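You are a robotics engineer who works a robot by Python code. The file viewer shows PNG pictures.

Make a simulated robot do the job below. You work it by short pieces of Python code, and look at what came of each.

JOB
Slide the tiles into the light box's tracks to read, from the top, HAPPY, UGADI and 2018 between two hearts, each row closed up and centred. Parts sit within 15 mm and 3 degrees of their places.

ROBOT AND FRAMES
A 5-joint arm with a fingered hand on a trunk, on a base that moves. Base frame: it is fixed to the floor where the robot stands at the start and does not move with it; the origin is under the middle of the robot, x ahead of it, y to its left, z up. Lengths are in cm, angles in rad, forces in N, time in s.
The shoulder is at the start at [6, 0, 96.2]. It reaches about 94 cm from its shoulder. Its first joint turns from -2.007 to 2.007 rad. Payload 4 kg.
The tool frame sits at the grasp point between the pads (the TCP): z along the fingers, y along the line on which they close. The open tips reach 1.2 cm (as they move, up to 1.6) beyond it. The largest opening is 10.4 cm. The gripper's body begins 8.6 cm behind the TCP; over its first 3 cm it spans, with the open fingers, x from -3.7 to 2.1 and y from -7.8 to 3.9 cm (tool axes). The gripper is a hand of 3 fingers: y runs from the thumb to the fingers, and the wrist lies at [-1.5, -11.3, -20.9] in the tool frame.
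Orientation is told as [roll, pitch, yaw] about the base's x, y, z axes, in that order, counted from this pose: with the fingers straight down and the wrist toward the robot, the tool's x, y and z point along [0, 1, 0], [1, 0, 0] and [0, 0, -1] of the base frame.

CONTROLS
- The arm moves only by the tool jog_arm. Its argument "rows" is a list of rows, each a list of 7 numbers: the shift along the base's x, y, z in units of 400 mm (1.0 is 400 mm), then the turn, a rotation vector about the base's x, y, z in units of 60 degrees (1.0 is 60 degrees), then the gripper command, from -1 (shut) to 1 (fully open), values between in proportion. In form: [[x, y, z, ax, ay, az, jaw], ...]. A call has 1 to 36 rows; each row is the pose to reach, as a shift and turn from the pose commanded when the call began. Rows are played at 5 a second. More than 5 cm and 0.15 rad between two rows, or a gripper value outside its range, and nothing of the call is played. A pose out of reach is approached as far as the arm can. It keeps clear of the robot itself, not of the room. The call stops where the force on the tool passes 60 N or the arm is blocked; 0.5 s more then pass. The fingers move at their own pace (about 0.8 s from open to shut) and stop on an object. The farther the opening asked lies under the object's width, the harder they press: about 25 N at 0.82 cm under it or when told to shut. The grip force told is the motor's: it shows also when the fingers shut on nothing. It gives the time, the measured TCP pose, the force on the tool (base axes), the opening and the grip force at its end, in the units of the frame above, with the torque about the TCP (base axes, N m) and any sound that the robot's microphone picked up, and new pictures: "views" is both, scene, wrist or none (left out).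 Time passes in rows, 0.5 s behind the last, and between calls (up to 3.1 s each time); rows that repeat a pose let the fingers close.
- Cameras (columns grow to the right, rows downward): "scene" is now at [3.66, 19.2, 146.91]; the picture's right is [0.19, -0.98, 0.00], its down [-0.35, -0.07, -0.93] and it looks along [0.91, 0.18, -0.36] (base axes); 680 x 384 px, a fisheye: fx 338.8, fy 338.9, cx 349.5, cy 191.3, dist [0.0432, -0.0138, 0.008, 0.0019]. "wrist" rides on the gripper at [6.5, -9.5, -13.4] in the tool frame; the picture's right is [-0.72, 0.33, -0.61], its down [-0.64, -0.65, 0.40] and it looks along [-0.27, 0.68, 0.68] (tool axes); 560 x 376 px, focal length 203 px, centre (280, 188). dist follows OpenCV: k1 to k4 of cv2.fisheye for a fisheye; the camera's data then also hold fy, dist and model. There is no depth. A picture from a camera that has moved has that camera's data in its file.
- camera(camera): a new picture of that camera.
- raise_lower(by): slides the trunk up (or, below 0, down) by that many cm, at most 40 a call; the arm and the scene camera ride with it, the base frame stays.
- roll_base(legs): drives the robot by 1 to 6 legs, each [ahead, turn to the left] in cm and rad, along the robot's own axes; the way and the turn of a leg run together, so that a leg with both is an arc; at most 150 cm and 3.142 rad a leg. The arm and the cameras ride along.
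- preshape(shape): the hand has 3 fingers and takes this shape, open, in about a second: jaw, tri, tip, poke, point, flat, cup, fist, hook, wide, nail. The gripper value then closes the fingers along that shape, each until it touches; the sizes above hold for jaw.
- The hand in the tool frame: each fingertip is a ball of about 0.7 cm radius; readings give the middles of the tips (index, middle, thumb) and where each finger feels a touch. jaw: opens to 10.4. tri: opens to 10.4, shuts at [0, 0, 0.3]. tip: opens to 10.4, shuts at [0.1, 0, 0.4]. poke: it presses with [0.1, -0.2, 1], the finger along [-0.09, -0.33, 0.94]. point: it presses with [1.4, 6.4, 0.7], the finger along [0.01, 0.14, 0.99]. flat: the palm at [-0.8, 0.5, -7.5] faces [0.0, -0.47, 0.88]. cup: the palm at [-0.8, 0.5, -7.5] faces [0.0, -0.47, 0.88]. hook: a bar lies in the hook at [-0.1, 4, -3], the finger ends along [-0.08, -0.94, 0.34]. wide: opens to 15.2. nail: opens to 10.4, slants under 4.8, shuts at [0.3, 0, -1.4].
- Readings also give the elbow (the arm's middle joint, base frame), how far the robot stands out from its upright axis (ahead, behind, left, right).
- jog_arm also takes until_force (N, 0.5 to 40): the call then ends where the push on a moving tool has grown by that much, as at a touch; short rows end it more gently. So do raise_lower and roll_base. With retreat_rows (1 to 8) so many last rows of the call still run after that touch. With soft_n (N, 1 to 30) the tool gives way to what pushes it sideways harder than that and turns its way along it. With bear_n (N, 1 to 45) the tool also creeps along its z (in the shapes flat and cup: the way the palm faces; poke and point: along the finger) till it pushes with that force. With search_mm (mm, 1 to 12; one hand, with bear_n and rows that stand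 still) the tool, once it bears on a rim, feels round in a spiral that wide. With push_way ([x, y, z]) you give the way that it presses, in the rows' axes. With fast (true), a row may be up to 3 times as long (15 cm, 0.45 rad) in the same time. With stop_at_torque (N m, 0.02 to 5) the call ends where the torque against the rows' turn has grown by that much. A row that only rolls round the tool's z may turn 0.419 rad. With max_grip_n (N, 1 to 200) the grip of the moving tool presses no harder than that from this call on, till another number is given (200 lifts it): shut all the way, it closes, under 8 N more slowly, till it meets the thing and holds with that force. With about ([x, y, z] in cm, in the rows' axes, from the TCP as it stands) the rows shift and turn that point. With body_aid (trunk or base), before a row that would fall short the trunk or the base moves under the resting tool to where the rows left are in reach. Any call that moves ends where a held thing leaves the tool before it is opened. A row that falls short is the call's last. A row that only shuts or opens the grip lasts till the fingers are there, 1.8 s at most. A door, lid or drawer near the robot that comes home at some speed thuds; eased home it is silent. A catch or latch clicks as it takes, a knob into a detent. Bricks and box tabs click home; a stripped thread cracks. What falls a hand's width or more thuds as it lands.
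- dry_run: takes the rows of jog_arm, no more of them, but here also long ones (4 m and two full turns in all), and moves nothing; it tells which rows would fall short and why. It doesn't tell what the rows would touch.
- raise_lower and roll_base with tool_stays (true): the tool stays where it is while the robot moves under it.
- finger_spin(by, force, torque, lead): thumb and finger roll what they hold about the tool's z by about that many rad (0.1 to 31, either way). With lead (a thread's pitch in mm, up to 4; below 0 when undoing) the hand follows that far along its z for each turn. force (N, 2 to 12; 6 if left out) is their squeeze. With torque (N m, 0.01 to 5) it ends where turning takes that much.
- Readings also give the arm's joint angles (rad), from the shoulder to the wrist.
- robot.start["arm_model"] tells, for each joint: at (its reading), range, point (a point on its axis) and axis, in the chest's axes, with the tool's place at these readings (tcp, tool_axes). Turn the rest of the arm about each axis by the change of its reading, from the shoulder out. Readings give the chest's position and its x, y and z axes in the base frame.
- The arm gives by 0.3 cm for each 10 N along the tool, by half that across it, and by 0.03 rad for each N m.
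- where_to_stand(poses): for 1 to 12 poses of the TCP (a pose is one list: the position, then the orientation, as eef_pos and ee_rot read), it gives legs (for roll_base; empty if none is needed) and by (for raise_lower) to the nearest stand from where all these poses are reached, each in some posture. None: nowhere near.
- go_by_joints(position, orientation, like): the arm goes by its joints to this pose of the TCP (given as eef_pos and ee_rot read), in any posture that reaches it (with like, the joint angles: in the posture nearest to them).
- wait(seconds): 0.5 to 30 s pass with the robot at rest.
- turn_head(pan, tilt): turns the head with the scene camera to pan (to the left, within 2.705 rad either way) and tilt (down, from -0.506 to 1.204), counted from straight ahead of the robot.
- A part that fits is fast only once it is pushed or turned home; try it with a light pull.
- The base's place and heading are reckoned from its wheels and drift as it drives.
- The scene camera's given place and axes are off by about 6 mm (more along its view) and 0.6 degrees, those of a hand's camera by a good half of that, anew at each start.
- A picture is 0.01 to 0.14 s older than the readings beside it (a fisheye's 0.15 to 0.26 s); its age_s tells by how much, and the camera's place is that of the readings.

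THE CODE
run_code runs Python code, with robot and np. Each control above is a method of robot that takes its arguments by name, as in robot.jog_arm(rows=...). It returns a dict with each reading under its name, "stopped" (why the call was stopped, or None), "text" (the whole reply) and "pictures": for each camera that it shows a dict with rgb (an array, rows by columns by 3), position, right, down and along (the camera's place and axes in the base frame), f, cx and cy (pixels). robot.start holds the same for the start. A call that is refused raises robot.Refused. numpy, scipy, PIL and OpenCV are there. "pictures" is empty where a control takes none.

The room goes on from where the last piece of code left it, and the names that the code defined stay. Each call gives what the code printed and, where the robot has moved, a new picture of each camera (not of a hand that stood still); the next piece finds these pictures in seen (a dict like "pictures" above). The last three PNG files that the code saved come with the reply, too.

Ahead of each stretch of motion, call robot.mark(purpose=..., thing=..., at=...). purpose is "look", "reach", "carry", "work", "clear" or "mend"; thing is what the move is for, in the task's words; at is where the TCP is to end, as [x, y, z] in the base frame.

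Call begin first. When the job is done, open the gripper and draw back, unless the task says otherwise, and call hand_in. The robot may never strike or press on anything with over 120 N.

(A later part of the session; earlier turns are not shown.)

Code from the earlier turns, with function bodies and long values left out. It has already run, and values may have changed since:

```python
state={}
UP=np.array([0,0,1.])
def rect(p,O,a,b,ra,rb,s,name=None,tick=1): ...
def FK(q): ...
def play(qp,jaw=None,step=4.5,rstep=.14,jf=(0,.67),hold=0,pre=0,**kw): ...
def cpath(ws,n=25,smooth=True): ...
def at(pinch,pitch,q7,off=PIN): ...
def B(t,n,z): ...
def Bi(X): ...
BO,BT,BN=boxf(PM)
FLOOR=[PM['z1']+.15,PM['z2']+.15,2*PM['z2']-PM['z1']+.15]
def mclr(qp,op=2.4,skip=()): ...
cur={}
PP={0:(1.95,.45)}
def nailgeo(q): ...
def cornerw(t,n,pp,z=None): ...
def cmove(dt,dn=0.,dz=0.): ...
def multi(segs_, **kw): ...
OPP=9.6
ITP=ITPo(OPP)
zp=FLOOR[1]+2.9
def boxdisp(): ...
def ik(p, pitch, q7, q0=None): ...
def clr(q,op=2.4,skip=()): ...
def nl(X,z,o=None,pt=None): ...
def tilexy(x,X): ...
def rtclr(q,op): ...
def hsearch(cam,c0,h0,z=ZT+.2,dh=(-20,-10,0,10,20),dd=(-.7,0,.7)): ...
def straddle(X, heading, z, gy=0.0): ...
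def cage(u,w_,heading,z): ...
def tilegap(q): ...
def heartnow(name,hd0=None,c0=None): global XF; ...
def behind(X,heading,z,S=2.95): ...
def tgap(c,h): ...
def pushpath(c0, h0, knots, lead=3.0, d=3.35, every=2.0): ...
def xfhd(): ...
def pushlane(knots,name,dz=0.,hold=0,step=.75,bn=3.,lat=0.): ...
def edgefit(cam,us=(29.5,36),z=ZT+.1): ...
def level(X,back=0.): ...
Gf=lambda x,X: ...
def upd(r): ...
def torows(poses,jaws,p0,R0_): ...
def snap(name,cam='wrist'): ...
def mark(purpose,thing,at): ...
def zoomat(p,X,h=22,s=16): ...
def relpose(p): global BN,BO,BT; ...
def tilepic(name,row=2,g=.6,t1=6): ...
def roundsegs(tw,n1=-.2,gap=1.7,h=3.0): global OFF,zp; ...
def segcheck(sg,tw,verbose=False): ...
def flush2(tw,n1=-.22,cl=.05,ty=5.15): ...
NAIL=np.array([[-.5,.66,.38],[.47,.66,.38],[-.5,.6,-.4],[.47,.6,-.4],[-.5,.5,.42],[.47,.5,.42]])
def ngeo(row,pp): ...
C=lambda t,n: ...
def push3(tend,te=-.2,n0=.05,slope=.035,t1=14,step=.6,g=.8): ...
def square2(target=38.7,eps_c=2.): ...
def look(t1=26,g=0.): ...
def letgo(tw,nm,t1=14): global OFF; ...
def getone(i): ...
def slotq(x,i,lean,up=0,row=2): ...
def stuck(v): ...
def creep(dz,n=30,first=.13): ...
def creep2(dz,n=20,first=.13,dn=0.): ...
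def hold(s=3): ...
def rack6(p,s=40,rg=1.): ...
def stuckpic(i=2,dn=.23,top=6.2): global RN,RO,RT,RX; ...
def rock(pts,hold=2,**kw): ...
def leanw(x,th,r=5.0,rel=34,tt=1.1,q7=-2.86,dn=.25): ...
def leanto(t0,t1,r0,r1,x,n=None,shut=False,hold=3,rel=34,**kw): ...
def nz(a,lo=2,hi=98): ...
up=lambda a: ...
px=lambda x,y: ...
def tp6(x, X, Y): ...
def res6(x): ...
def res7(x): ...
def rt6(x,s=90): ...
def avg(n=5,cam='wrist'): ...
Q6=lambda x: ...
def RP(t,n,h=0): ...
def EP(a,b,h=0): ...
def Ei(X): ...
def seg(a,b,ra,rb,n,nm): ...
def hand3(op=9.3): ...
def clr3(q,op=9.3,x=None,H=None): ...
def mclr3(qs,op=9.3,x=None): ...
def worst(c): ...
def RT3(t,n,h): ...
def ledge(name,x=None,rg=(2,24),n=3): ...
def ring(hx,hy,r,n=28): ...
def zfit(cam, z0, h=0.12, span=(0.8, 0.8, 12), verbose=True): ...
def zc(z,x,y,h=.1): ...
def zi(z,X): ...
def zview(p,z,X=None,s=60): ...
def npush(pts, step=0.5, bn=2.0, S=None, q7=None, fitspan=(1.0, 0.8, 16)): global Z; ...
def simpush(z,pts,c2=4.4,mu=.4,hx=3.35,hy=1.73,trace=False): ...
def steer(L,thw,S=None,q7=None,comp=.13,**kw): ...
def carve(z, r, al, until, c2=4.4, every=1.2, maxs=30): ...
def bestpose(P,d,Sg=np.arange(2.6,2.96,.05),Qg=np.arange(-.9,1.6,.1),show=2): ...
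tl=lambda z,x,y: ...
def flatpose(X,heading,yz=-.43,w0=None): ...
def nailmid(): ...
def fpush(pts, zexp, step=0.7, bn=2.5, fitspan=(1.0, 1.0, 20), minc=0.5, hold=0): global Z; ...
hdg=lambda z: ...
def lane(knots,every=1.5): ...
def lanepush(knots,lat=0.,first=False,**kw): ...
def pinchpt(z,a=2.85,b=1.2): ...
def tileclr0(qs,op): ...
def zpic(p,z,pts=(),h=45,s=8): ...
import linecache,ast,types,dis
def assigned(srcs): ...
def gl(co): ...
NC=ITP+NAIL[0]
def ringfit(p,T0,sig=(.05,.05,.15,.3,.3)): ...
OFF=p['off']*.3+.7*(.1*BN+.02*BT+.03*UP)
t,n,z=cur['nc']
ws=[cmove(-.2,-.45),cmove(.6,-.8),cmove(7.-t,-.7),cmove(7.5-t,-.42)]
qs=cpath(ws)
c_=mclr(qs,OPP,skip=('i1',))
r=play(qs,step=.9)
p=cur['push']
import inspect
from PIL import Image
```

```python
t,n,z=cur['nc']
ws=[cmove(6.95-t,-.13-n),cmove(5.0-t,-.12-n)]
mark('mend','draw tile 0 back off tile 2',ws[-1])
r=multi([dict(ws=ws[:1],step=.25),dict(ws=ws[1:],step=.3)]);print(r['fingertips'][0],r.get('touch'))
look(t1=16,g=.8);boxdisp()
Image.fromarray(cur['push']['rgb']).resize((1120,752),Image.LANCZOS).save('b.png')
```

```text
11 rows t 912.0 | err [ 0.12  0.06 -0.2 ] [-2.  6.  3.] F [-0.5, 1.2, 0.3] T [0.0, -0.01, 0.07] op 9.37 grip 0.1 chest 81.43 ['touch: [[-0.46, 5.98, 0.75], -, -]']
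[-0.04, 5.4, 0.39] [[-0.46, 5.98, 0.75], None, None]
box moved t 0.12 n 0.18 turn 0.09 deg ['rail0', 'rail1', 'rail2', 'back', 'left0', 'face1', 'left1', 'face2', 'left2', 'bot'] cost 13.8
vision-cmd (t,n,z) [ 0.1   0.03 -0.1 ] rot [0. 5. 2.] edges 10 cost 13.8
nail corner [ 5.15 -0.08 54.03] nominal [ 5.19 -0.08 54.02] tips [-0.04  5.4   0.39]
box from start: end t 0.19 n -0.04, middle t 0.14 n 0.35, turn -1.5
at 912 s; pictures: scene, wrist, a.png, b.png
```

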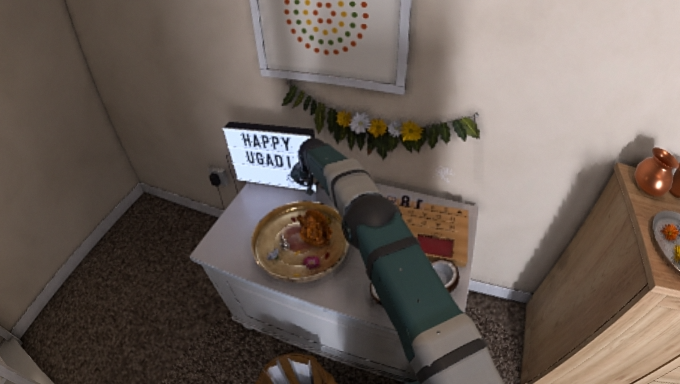

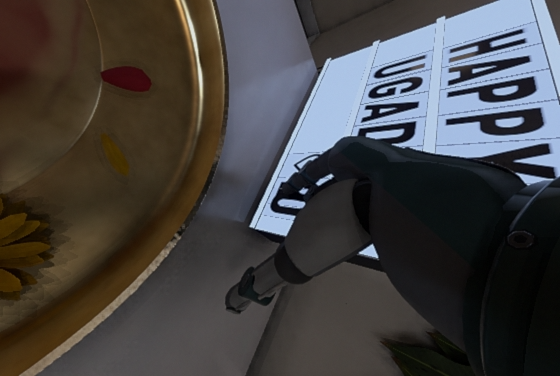

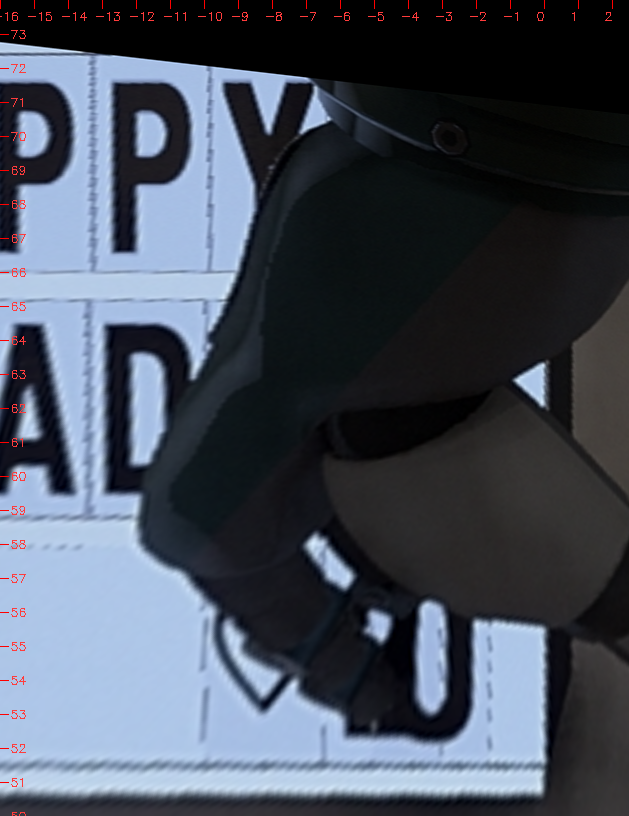

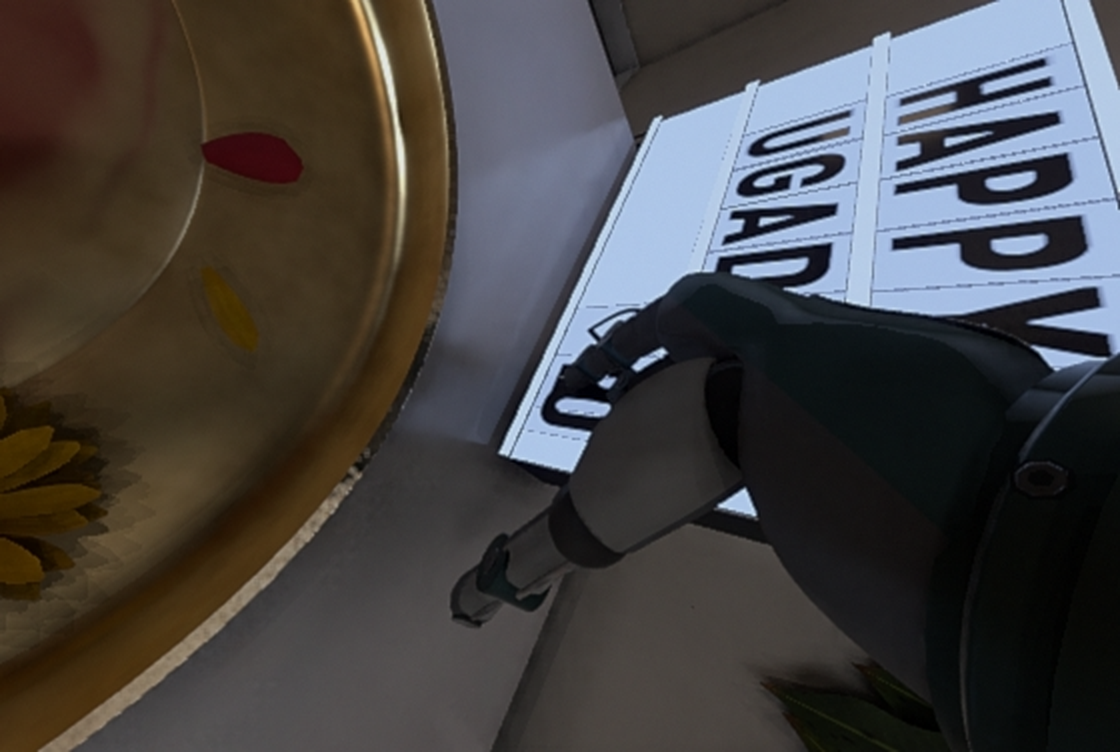

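```python
t,n,z=cur['nc']
ws=[cmove(2.85-t,0.0)]
mark('mend','draw tile 0 back off tile 2',ws[-1])
r=multi([dict(ws=ws,step=.3)]);print(r['fingertips'][0],r.get('touch'))
look(t1=16,g=.8);boxdisp()
Image.fromarray(cur['push']['rgb']).resize((1120,752),Image.LANCZOS).save('b.png')
```

```text
10 rows t 914.5 | err [-0.08 -0.03  0.21] [-0.  7.  0.] F [0.1, 0.0, 0.3] T [-0.01, 0.0, 0.01] op 9.34 grip 0.0 chest 81.43 []
[0.02, 5.45, 0.3] None
box moved t -0.06 n -0.05 turn 0.17 deg ['rail0', 'rail1', 'rail2', 'left1', 'left2', 'bot'] cost 11.9
vision-cmd (t,n,z) [-0.06 -0.02  0.11] rot [ 1.  6. -0.] edges 6 cost 11.9
nail corner [ 2.77 -0.06 54.23] nominal [ 2.79 -0.06 54.23] tips [0.02 5.45 0.3 ]
box from start: end t 0.14 n -0.08, middle t 0.10 n 0.28, turn -1.4
at 915 s; pictures: scene, wrist, a.png, b.png
```

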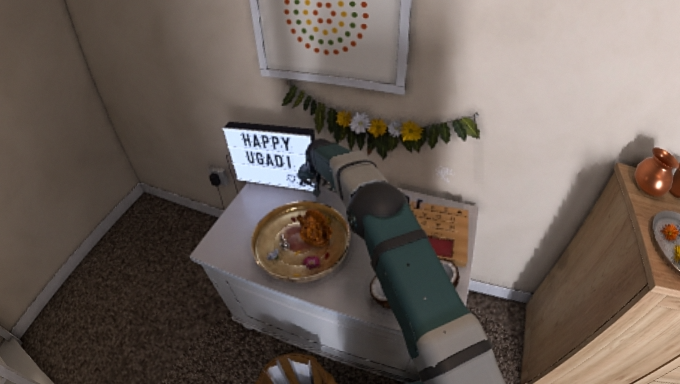

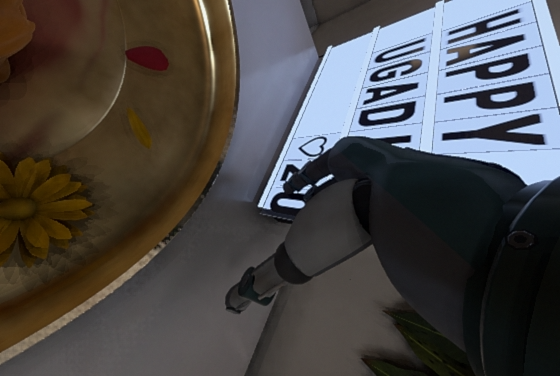

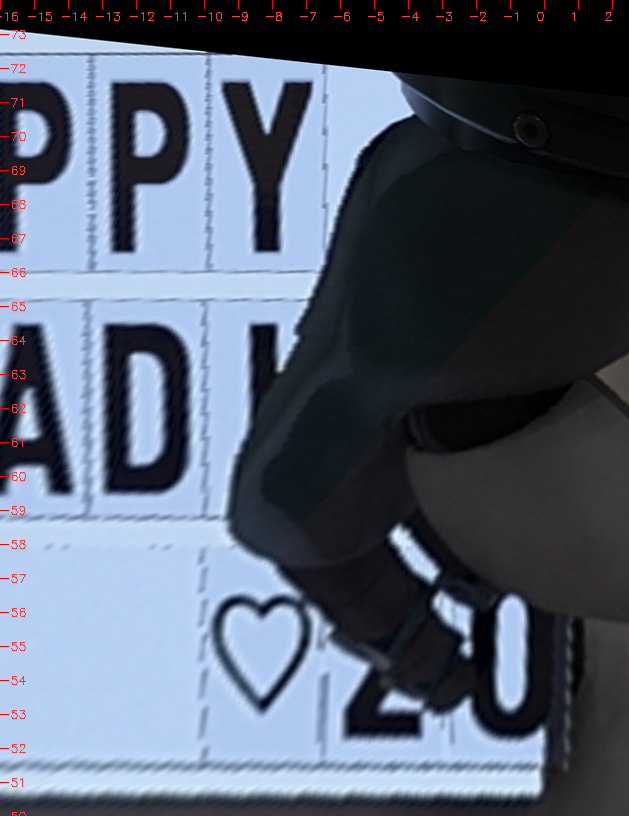

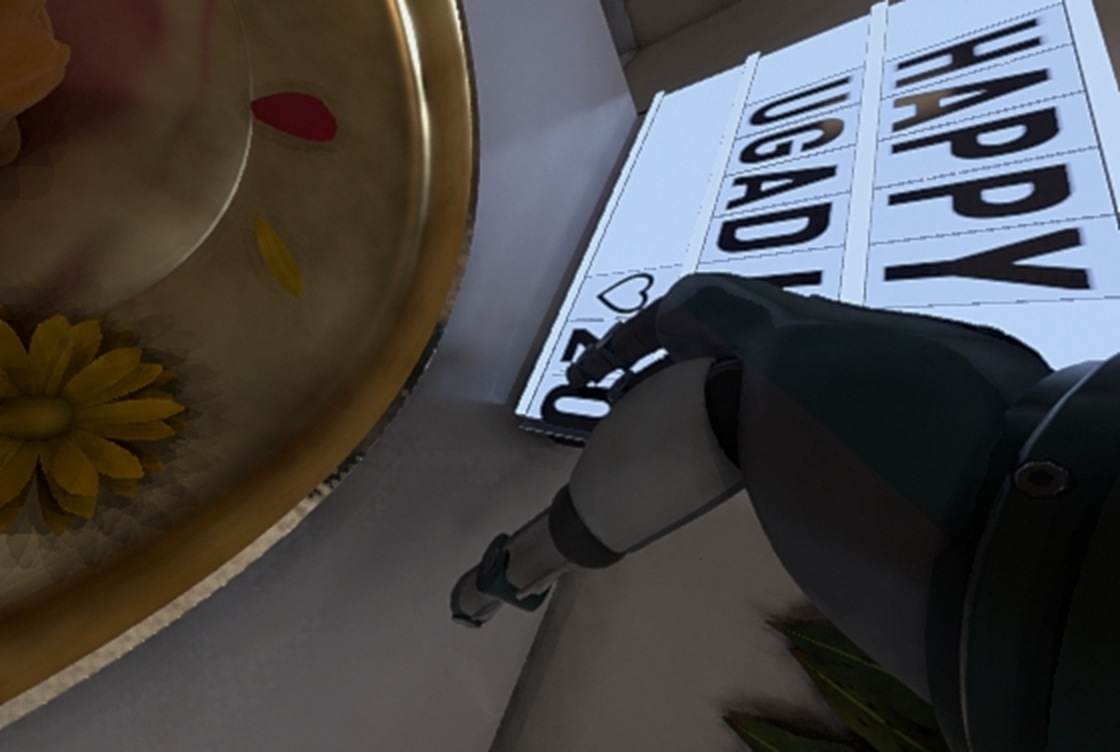

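```python
print(zp,NAIL,ITP,NC,OFF,PP)
P_,R=FK(state['qc'])
for nm,v in (('x',R[:,0]),('y',R[:,1]),('z',R[:,2])):print(nm,np.round([v@BT,v@BN,v[2]],2))
rect(cur['push']['lcam'],B(0,-.08,0),-BT,UP,(-8,2.5),(50,59),100,'b.png',1)
```

```text
54.448983665127166 [[-0.5   0.66  0.38]
 [ 0.47  0.66  0.38]
 [-0.5   0.6  -0.4 ]
 [ 0.47  0.6  -0.4 ]
 [-0.5   0.5   0.42]
 [ 0.47  0.5   0.42]] [0.02 5.47 0.38] [-0.48  6.13  0.76] [0.08 0.02 0.  ] {0: (1.95, 0.05), 1: (2.15, -0.45), 2: (2.52, -0.86)}
x [ 0.2  -0.87 -0.44]
y [ 0.93  0.31 -0.19]
z [-0.3   0.38 -0.88]
at 915 s; pictures: b.png
```

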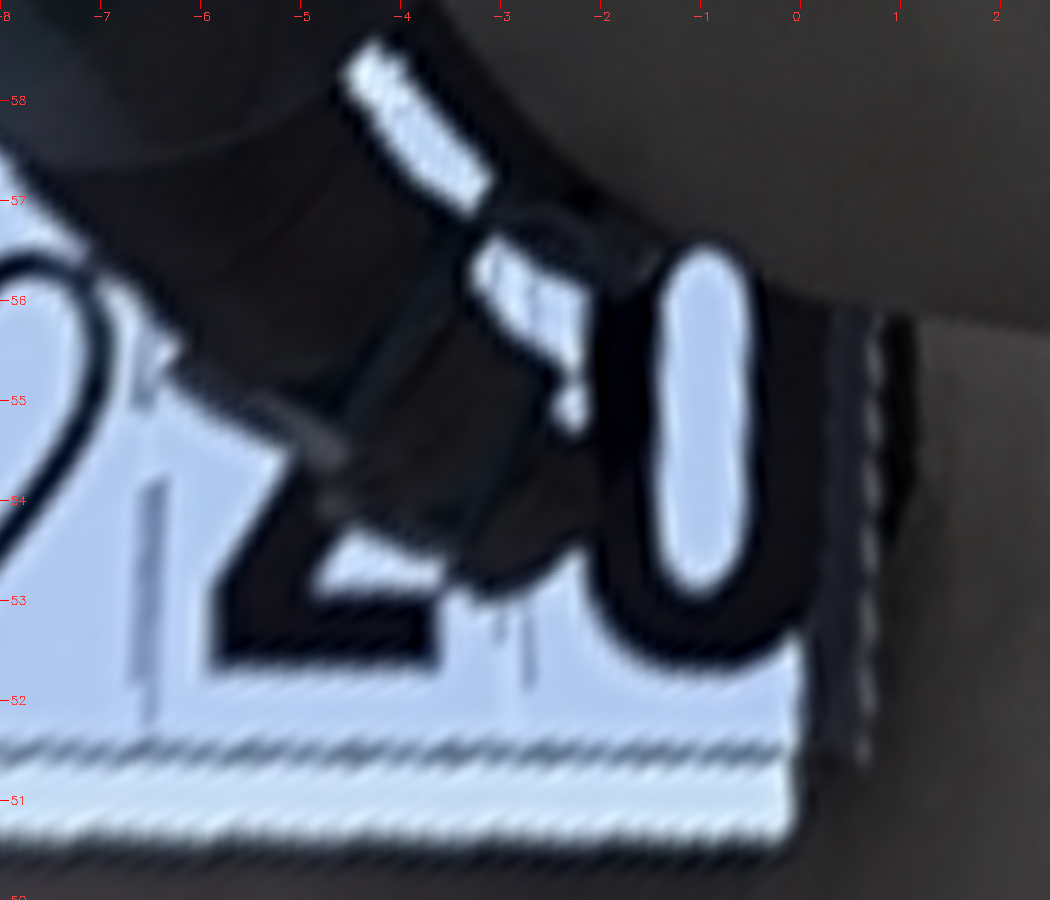

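```python
t,n,z=cur['nc'];te=-.75
w1=[cmove(0,.11)]
w2=[cmove(0,-.3),cmove(-.8,-.5),cmove(te-.1-t,-.5),cmove(te-.55-t,-.3),cmove(te-.55-t,.03-n)]
sg=[dict(ws=w1,step=.2,hold=1),dict(ws=w2,step=.7)]
qs,n_=multi(sg,dry=True);print(n_,mclr(qs[::8],9.6))
mark('mend','go round behind tile 0',w2[-1])
r=multi(sg);print(r['fingertips'][0],r.get('touch'))
look(t1=14,g=.8);boxdisp()
rect(cur['push']['lcam'],B(0,-.08,0),-BT,UP,(-8,2.5),(50,59),100,'b.png',1)
```

```text
12 {'box': (0.6, 'i1'), 'wall': (10.2, 'palm'), 'idol': (1.4, 'cam'), 'plate': (4.1, 't1'), 'table': (4.1, 'i1'), 'coco': (20.0, 'cam')}
12 rows t 917.3 | err [-0.12 -0.07  0.14] [-3. -2.  2.] F [-0.2, 0.3, 0.4] T [-0.03, 0.03, 0.0] op 9.52 grip 0.1 chest 81.43 []
[0.02, 5.45, 0.3] None
box moved t -0.08 n 0.04 turn -0.00 deg ['rail0', 'rail1', 'rail2', 'left2', 'bot'] cost 12.2
vision-cmd (t,n,z) [-0.07 -0.02  0.09] rot [-1. -2.  2.] edges 5 cost 12.2
nail corner [-1.23  0.   54.24] nominal [-1.22  0.01 54.24] tips [0.02 5.45 0.3 ]
box from start: end t 0.08 n -0.05, middle t 0.03 n 0.31, turn -1.4
at 917 s; pictures: scene, wrist, a.png, b.png
```

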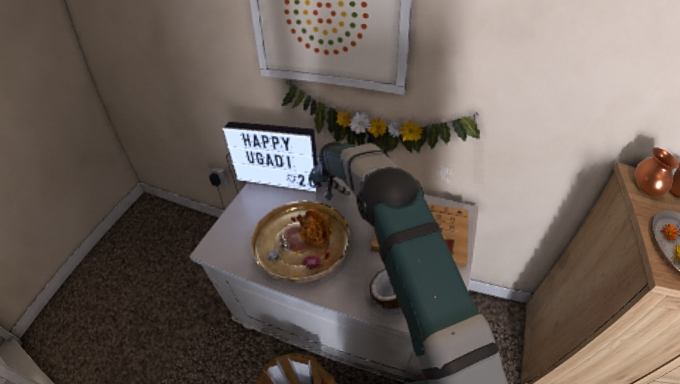

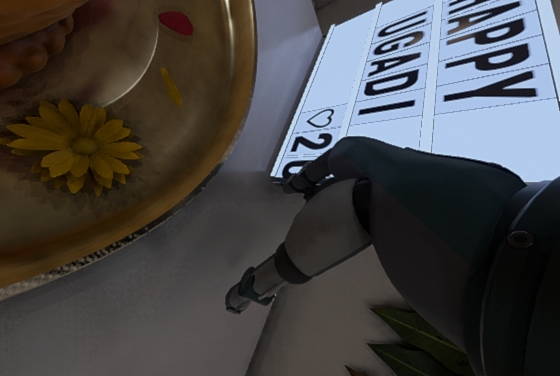

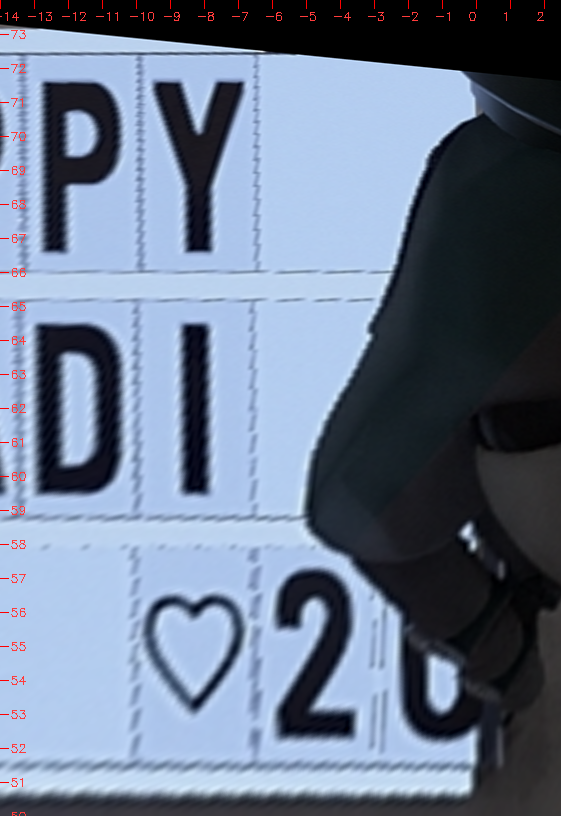

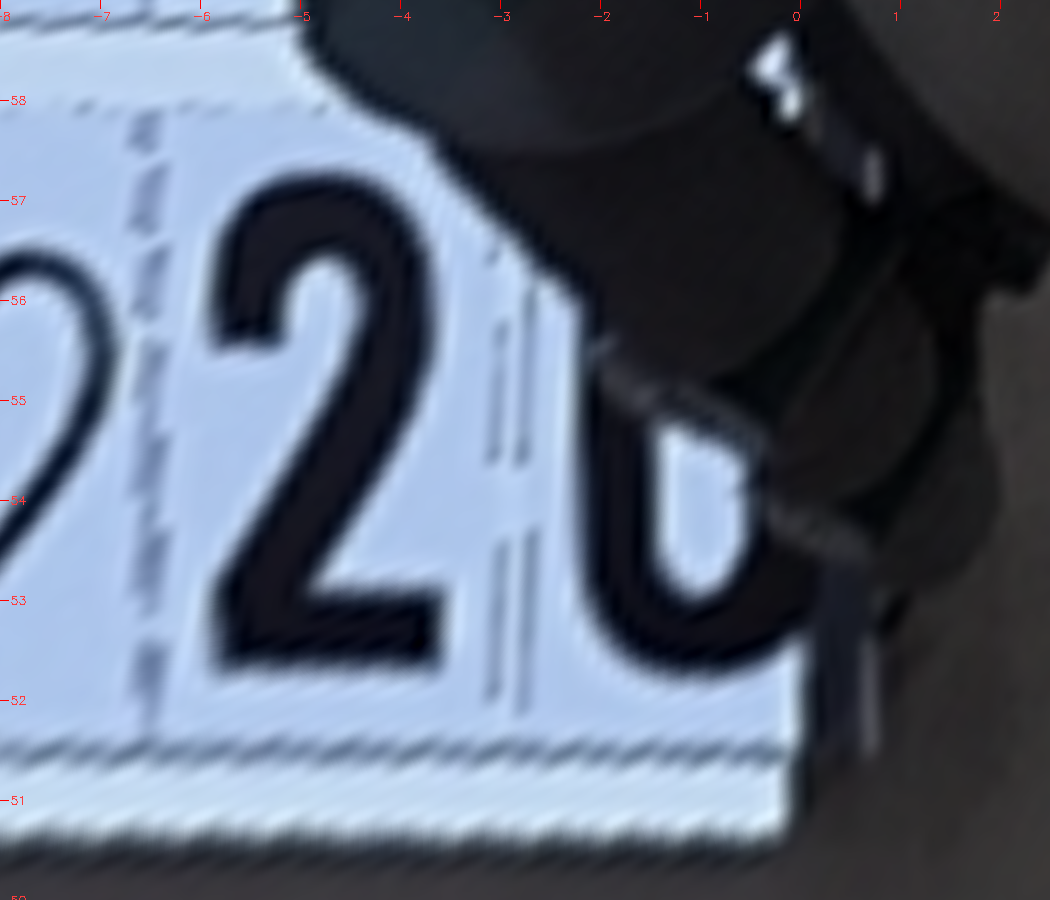

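```python
t,n,z=cur['nc']
ws=[cmove(.8-t,.02)]
mark('work','push tile 0 along its track',ws[-1])
r=multi([dict(ws=ws,step=.35)]);print(r['fingertips'][0],r.get('touch'))
look(t1=16,g=.8);boxdisp()
rect(cur['push']['lcam'],B(0,-.08,0),-BT,UP,(-13,1.5),(50,59),80,'b.png',1)
```

```text
8 rows t 919.4 | err [-0.08 -0.13 -0.06] [ 5. -0. -4.] F [-0.8, -0.2, 0.3] T [0.01, -0.01, -0.02] op 9.55 grip 0.1 chest 81.43 ['touch: [[-0.49, 5.97, 0.64], -, -]']
[0.0, 5.3, 0.44] [[-0.49, 5.97, 0.64], None, None]
box moved t 0.12 n 0.05 turn 0.02 deg ['rail0', 'rail1', 'rail2', 'left1', 'left2', 'bot'] cost 12.3
vision-cmd (t,n,z) [-0.07 -0.06 -0.09] rot [ 5.  0. -5.] edges 6 cost 12.3
nail corner [ 0.52 -0.08 54.09] nominal [ 0.68 -0.02 54.07] tips [0.   5.3  0.44]
box from start: end t 0.17 n -0.00, middle t 0.13 n 0.35, turn -1.3
at 919 s; pictures: scene, wrist, a.png, b.png
```

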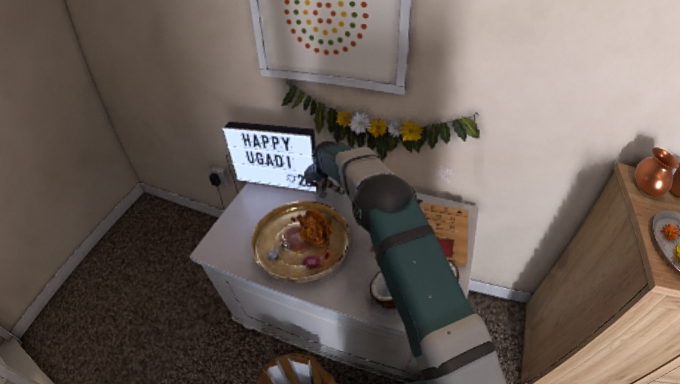

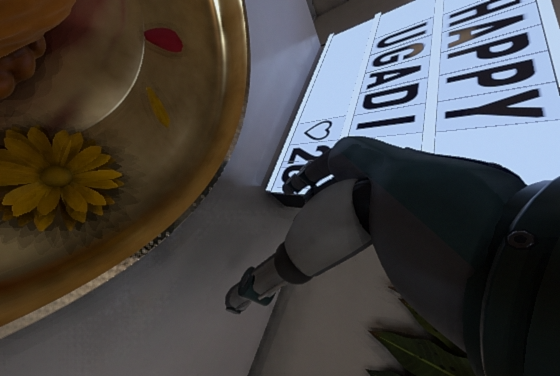

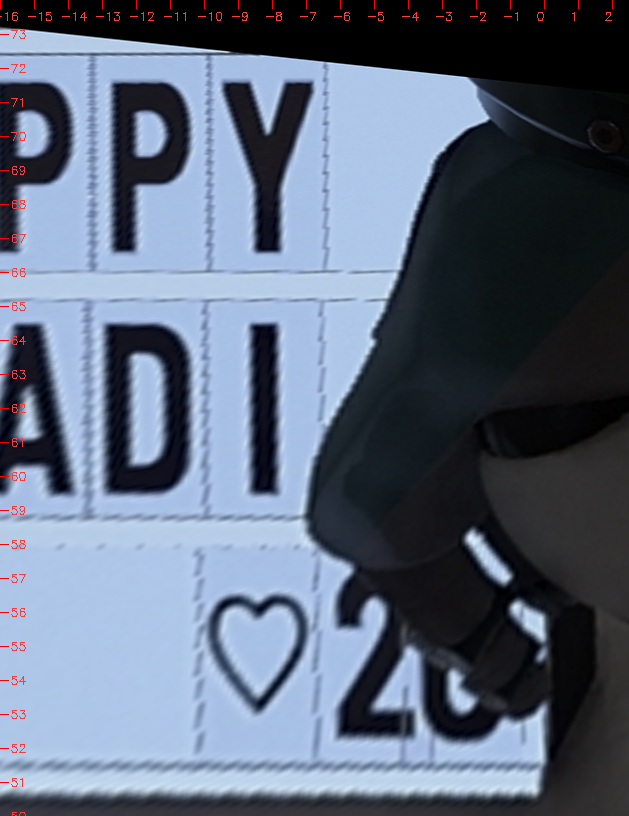

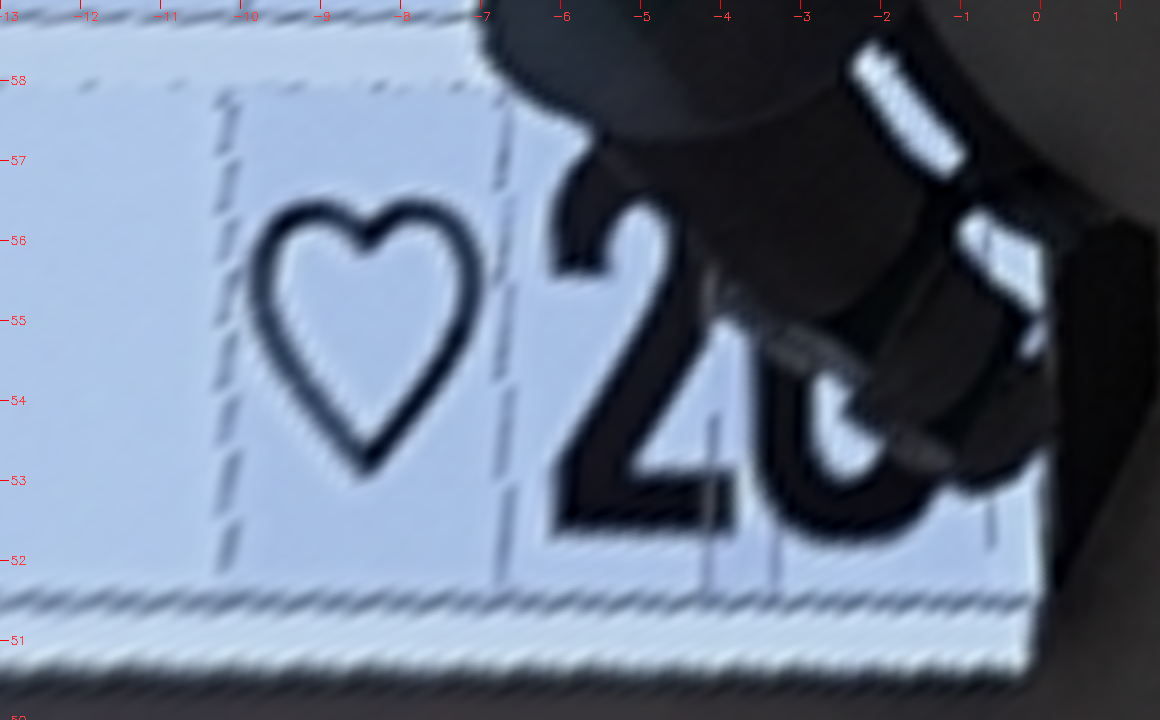

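```python
for t in (0,3,6,8,10,12,14,16,18.4):
    w=cornerw(t,0.,PP[2],zp-.3);q,e=ik(w[:3],w[3],w[4]);print(t,'%.3f'%e,np.round(q,2),clr(q,9.6))
```

```text
0 0.010 [-0.24  1.17  0.93  0.43 -0.86] {'box': (0.7, 'i1'), 'wall': (10.3, 'palm'), 'idol': (1.6, 'cam'), 'plate': (5.1, 't1'), 'table': (4.1, 'i1'), 'coco': (21.0, 'cam')}
3 0.010 [-0.27  1.24  0.77  0.5  -0.86] {'box': (0.7, 'i1'), 'wall': (11.5, 'p2'), 'idol': (1.6, 'cam'), 'plate': (4.5, 't1'), 'table': (4.1, 'i1'), 'coco': (22.3, 'fore')}
6 0.010 [-0.3   1.36  0.55  0.62 -0.86] {'box': (0.7, 'i1'), 'wall': (12.1, 'mid'), 'idol': (1.6, 'cam'), 'plate': (4.2, 't1'), 'table': (4.1, 'i1'), 'coco': (22.0, 'fore')}
8 0.236 [-0.32  1.53  0.21  0.78 -0.86] {'box': (0.9, 'i1'), 'wall': (12.5, 'mid'), 'idol': (1.6, 'cam'), 'plate': (4.1, 't1'), 'table': (4.1, 'i1'), 'coco': (20.7, 'fore')}
10 1.465 [-0.33  1.53  0.21  0.78 -0.86] {'box': (1.9, 'i1'), 'wall': (13.5, 'mid'), 'idol': (1.7, 'cam'), 'plate': (3.5, 't1'), 'table': (4.2, 'i1'), 'coco': (21.1, 'fore')}
12 2.723 [-0.35  1.52  0.21  0.78 -0.86] {'box': (2.8, 'i1'), 'wall': (14.4, 'mid'), 'idol': (2.1, 'cam'), 'plate': (3.0, 'thumb'), 'table': (4.3, 'i1'), 'coco': (21.4, 'fore')}
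14 4.008 [-0.37  1.52  0.21  0.78 -0.86] {'box': (3.7, 'mid'), 'wall': (15.4, 'mid'), 'idol': (2.7, 'cam'), 'plate': (2.5, 'thumb'), 'table': (4.4, 'i1'), 'coco': (21.8, 'fore')}
16 5.318 [-0.39  1.52  0.21  0.78 -0.86] {'box': (4.6, 'mid'), 'wall': (16.4, 'mid'), 'idol': (3.3, 'cam'), 'plate': (2.1, 'thumb'), 'table': (4.4, 'i1'), 'coco': (22.2, 'fore')}
18.4 6.923 [-0.41  1.52  0.21  0.78 -0.86] {'box': (5.7, 'mid'), 'wall': (17.6, 'mid'), 'idol': (4.0, 'cam'), 'plate': (1.8, 'thumb'), 'table': (4.5, 'i1'), 'coco': (22.6, 'fore')}
at 919 s; pictures: none, as the robot has not moved
```

```python
def cabs(t,n,z=None):return at(B(t,n,z or zp-.3),*PP[2],NC)
P_,R=FK(state['qc']);print(Bi(P_+R@NC))
w1=[cabs(.6,-.35),cabs(1.5,-.55),cabs(4.2,-.5),cabs(4.95,-.35),cabs(4.75,-.08)]
w2=[cabs(3.0,-.06)]
sg=[dict(ws=w1,step=.8),dict(ws=w2,step=.3)]
mark('mend','draw tile 0 back off tile 2',w2[-1])
r=multi(sg);print(r['fingertips'][0],r.get('touch'))
look(t1=14,g=.8);boxdisp()
rect(cur['push']['lcam'],B(0,-.08,0),-BT,UP,(-11,2.5),(50,59),80,'b.png',1)
```

```text
[ 0.78  0.02 54.14]
16 rows t 922.9 | err [-0.13 -0.1   0.07] [ 1.  2. -0.] F [-0.4, 0.4, 0.3] T [0.02, 0.01, 0.06] op 9.55 grip 0.1 chest 81.43 ['touch: [[-0.38, 6.19, 0.69], -, -]']
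[0.02, 5.44, 0.41] [[-0.38, 6.19, 0.69], None, None]
box moved t -0.12 n 0.01 turn -0.02 deg ['rail0', 'rail1', 'rail2', 'left1', 'face2', 'left2', 'bot'] cost 12.9
vision-cmd (t,n,z) [-0.14 -0.1  -0.01] rot [2. 3. 0.] edges 7 cost 12.8
nail corner [ 2.94 -0.17 54.12] nominal [ 2.96 -0.17 54.13] tips [0.02 5.44 0.41]
box from start: end t 0.08 n 0.00, middle t 0.03 n 0.36, turn -1.4
at 923 s; pictures: scene, wrist, a.png, b.png
```

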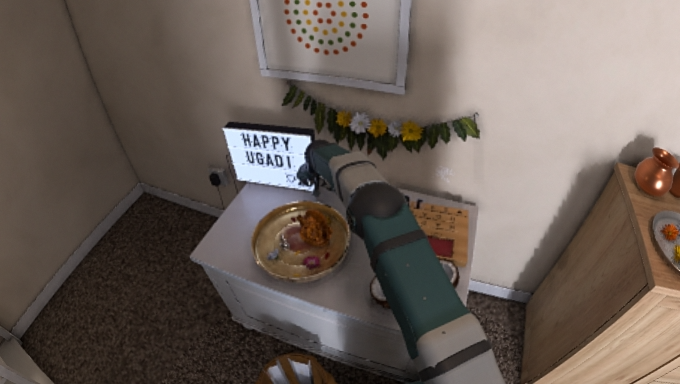

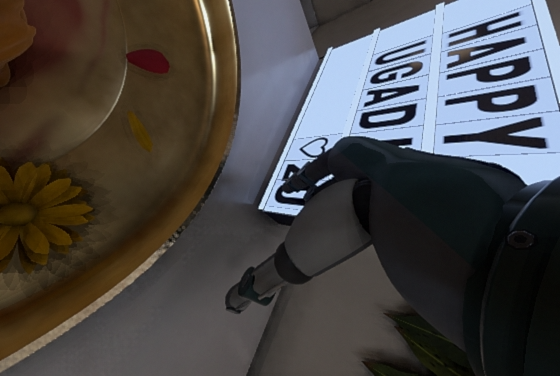

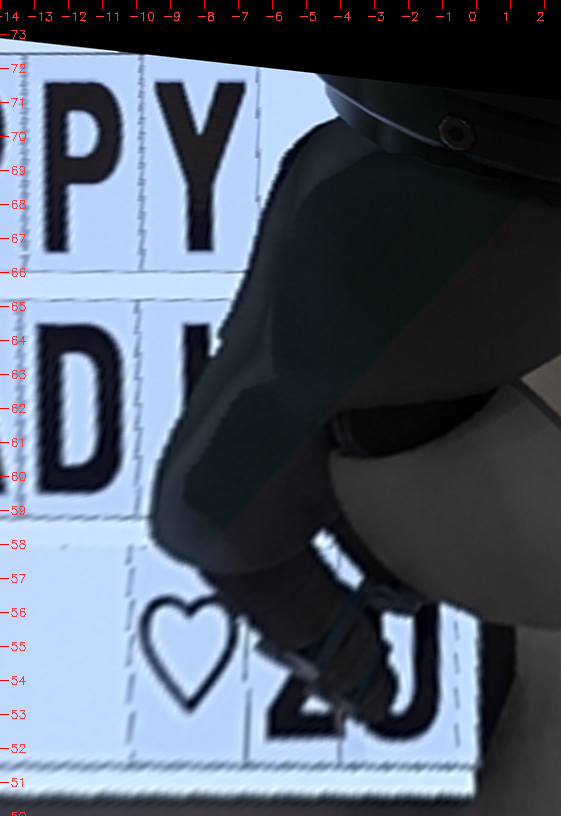

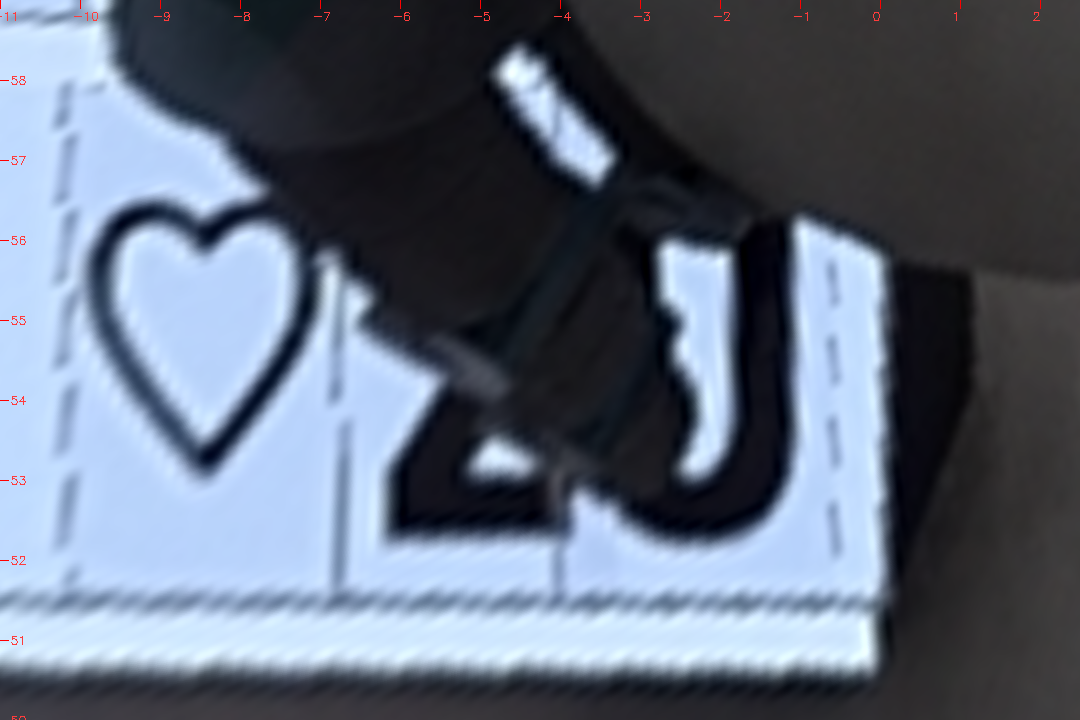

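```python
w1=[cabs(3.3,-.25),cabs(4.85,-.2),cabs(4.8,.04)]
w2=[cabs(3.0,.05)]
sg=[dict(ws=w1,step=.6,hold=1),dict(ws=w2,step=.3)]
mark('mend','draw tile 0 back off tile 2',w2[-1])
r=multi(sg);print(r['fingertips'][0],r.get('touch'))
look(t1=14,g=.8);boxdisp()
rect(cur['push']['lcam'],B(0,-.08,0),-BT,UP,(-11,2.5),(50,59),80,'b.png',1)
```

```text
14 rows t 926.2 | err [-0.08 -0.1  -0.08] [0. 5. 1.] F [-0.8, 0.5, -0.1] T [0.0, -0.02, 0.04] op 9.54 grip 0.0 chest 81.43 ['touch: [[-0.49, 6.0, 0.66], -, -]']
[0.02, 5.44, 0.41] [[-0.49, 6.0, 0.66], None, None]
box moved t 0.08 n 0.06 turn 0.10 deg ['rail0', 'rail1', 'rail2', 'left1', 'left2', 'bot'] cost 12.0
vision-cmd (t,n,z) [-0.08 -0.02  0.01] rot [0. 4. 2.] edges 6 cost 12.0
nail corner [ 2.85 -0.03 54.13] nominal [ 2.86 -0.02 54.14] tips [0.02 5.44 0.41]
box from start: end t 0.14 n 0.06, middle t 0.09 n 0.39, turn -1.3
at 926 s; pictures: scene, wrist, a.png, b.png
```

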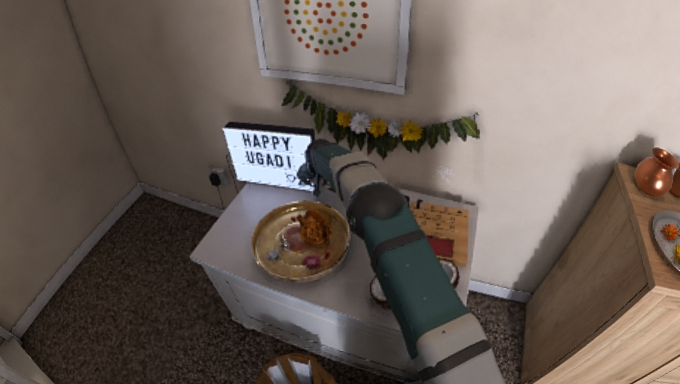

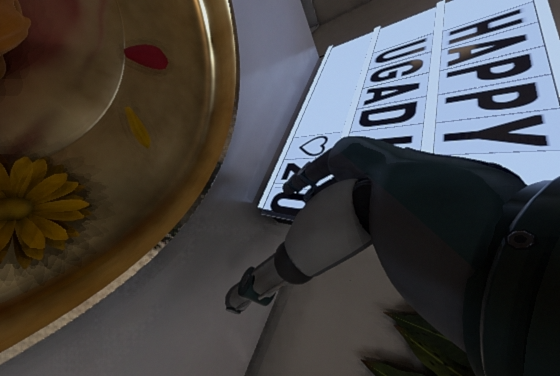

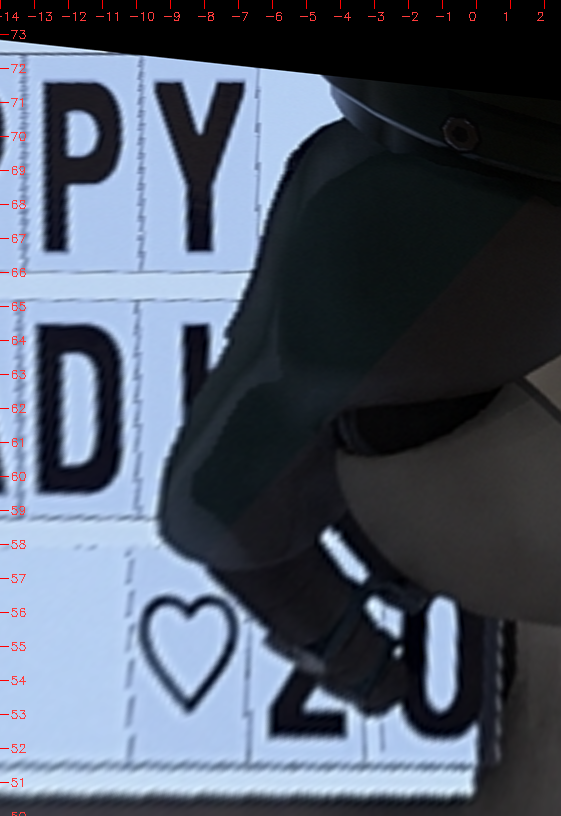

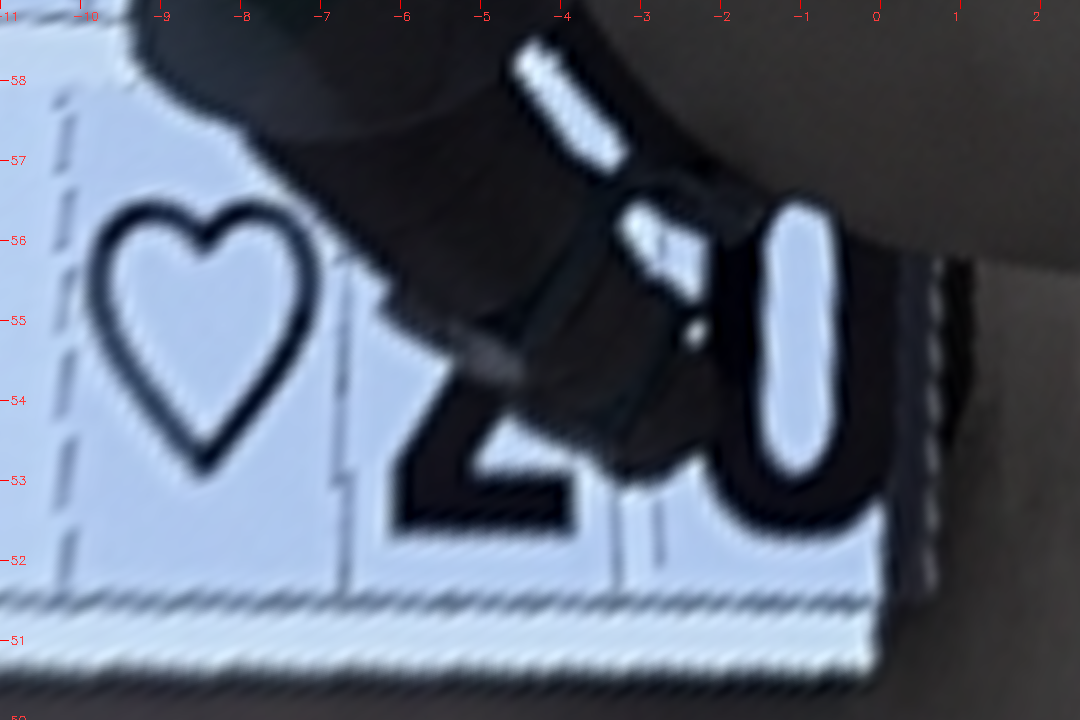

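```python
w1=[cabs(3.3,.08),cabs(6.2,.15)]
mark('work','push tile 2 and the heart along the track',w1[-1])
r=multi([dict(ws=w1,step=.45)]);print(r['fingertips'][0],r.get('touch'))
look(t1=16,g=.8);boxdisp()
rect(cur['push']['lcam'],B(0,-.08,0),-BT,UP,(-14.5,1.5),(50,59),70,'b.png',1)
```

```text
9 rows t 928.5 | err [-0.08 -0.07 -0.06] [ 3.  0. -6.] F [0.0, 0.1, -0.2] T [-0.04, 0.0, 0.03] op 9.55 grip 0.0 chest 81.43 []
[-0.01, 5.33, 0.4] None
box moved t -0.07 n 0.13 turn 0.22 deg ['rail0', 'rail1', 'rail2', 'back', 'left0', 'face1', 'left1', 'face2', 'left2', 'bot'] cost 15.2
vision-cmd (t,n,z) [-0.06 -0.08 -0.07] rot [ 6. -0. -6.] edges 10 cost 15.4
nail corner [ 6.05 -0.02 54.11] nominal [ 6.19  0.01 54.1 ] tips [-0.01  5.33  0.4 ]
box from start: end t 0.08 n 0.16, middle t 0.04 n 0.45, turn -1.1
at 928 s; pictures: scene, wrist, a.png, b.png
```

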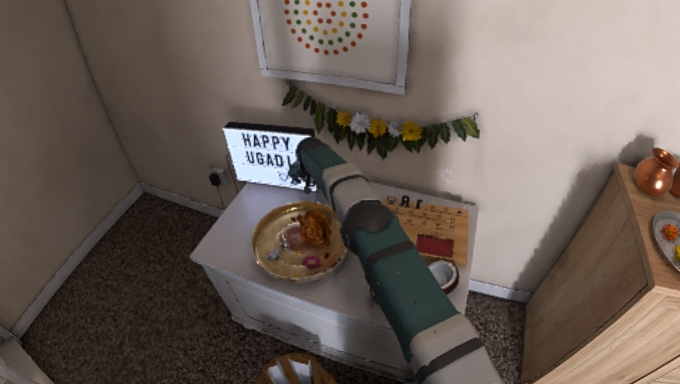

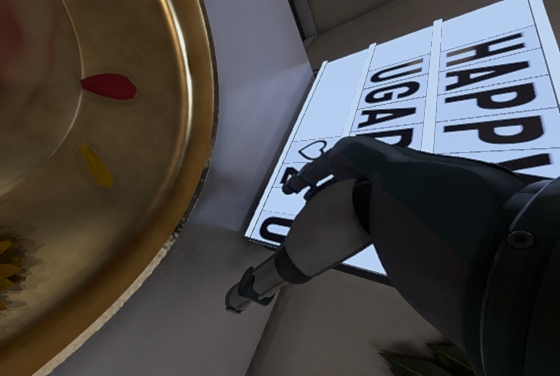

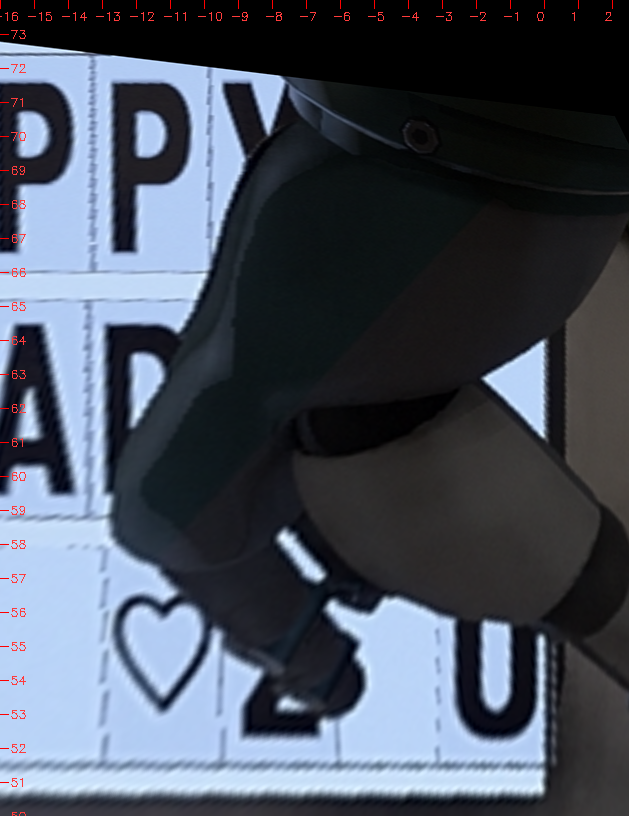

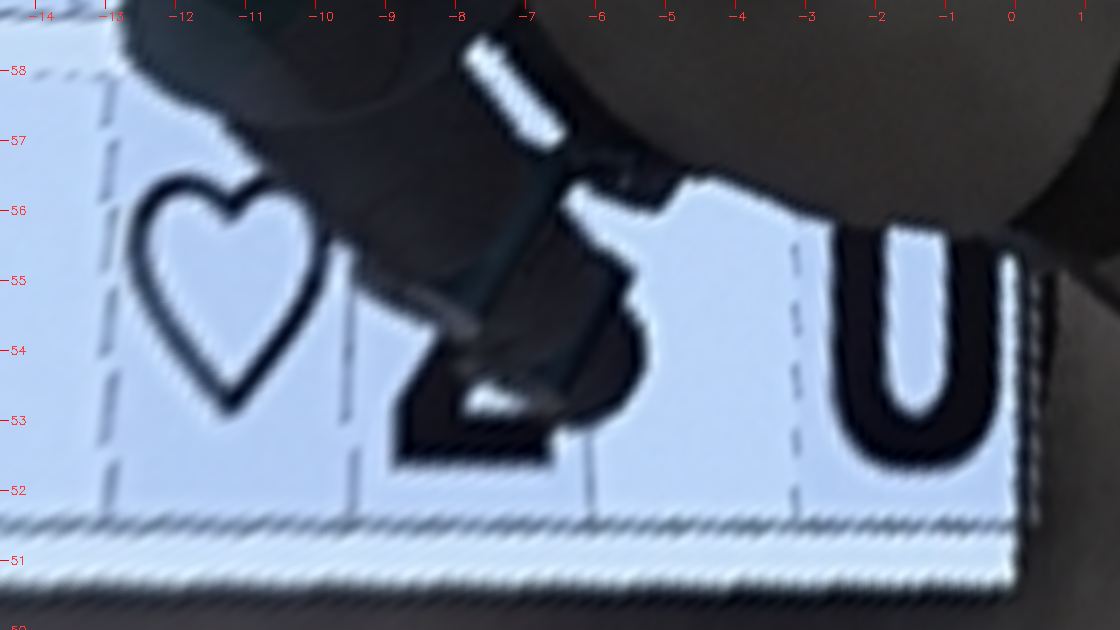

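```python
w1=[cabs(5.8,-.3),cabs(4.5,-.6),cabs(.2,-.55),cabs(-.85,-.35),cabs(-.85,0.)]
mark('reach','trailing edge of tile 0',w1[-1])
r=multi([dict(ws=w1,step=1.1)]);print(r['fingertips'][0],r.get('touch'))
look(t1=16,g=.8);boxdisp()
rect(cur['push']['lcam'],B(0,-.08,0),-BT,UP,(-14.5,1.5),(50,59),70,'b.png',1)
```

```text
9 rows t 930.7 | err [ 0.   -0.04  0.06] [-1.  1. -2.] F [0.0, 0.2, -0.1] T [-0.02, -0.01, -0.01] op 9.55 grip 0.1 chest 81.43 []
[-0.01, 5.33, 0.4] None
box moved t -0.02 n 0.04 turn 0.22 deg ['rail0', 'rail1', 'rail2', 'left2', 'bot'] cost 12.0
vision-cmd (t,n,z) [0.   0.05 0.08] rot [ 2.  0. -2.] edges 5 cost 12.1
nail corner [-0.96 -0.02 54.25] nominal [-0.82  0.02 54.23] tips [-0.01  5.33  0.4 ]
box from start: end t 0.07 n 0.19, middle t 0.03 n 0.43, turn -0.9
at 931 s; pictures: scene, wrist, a.png, b.png
```

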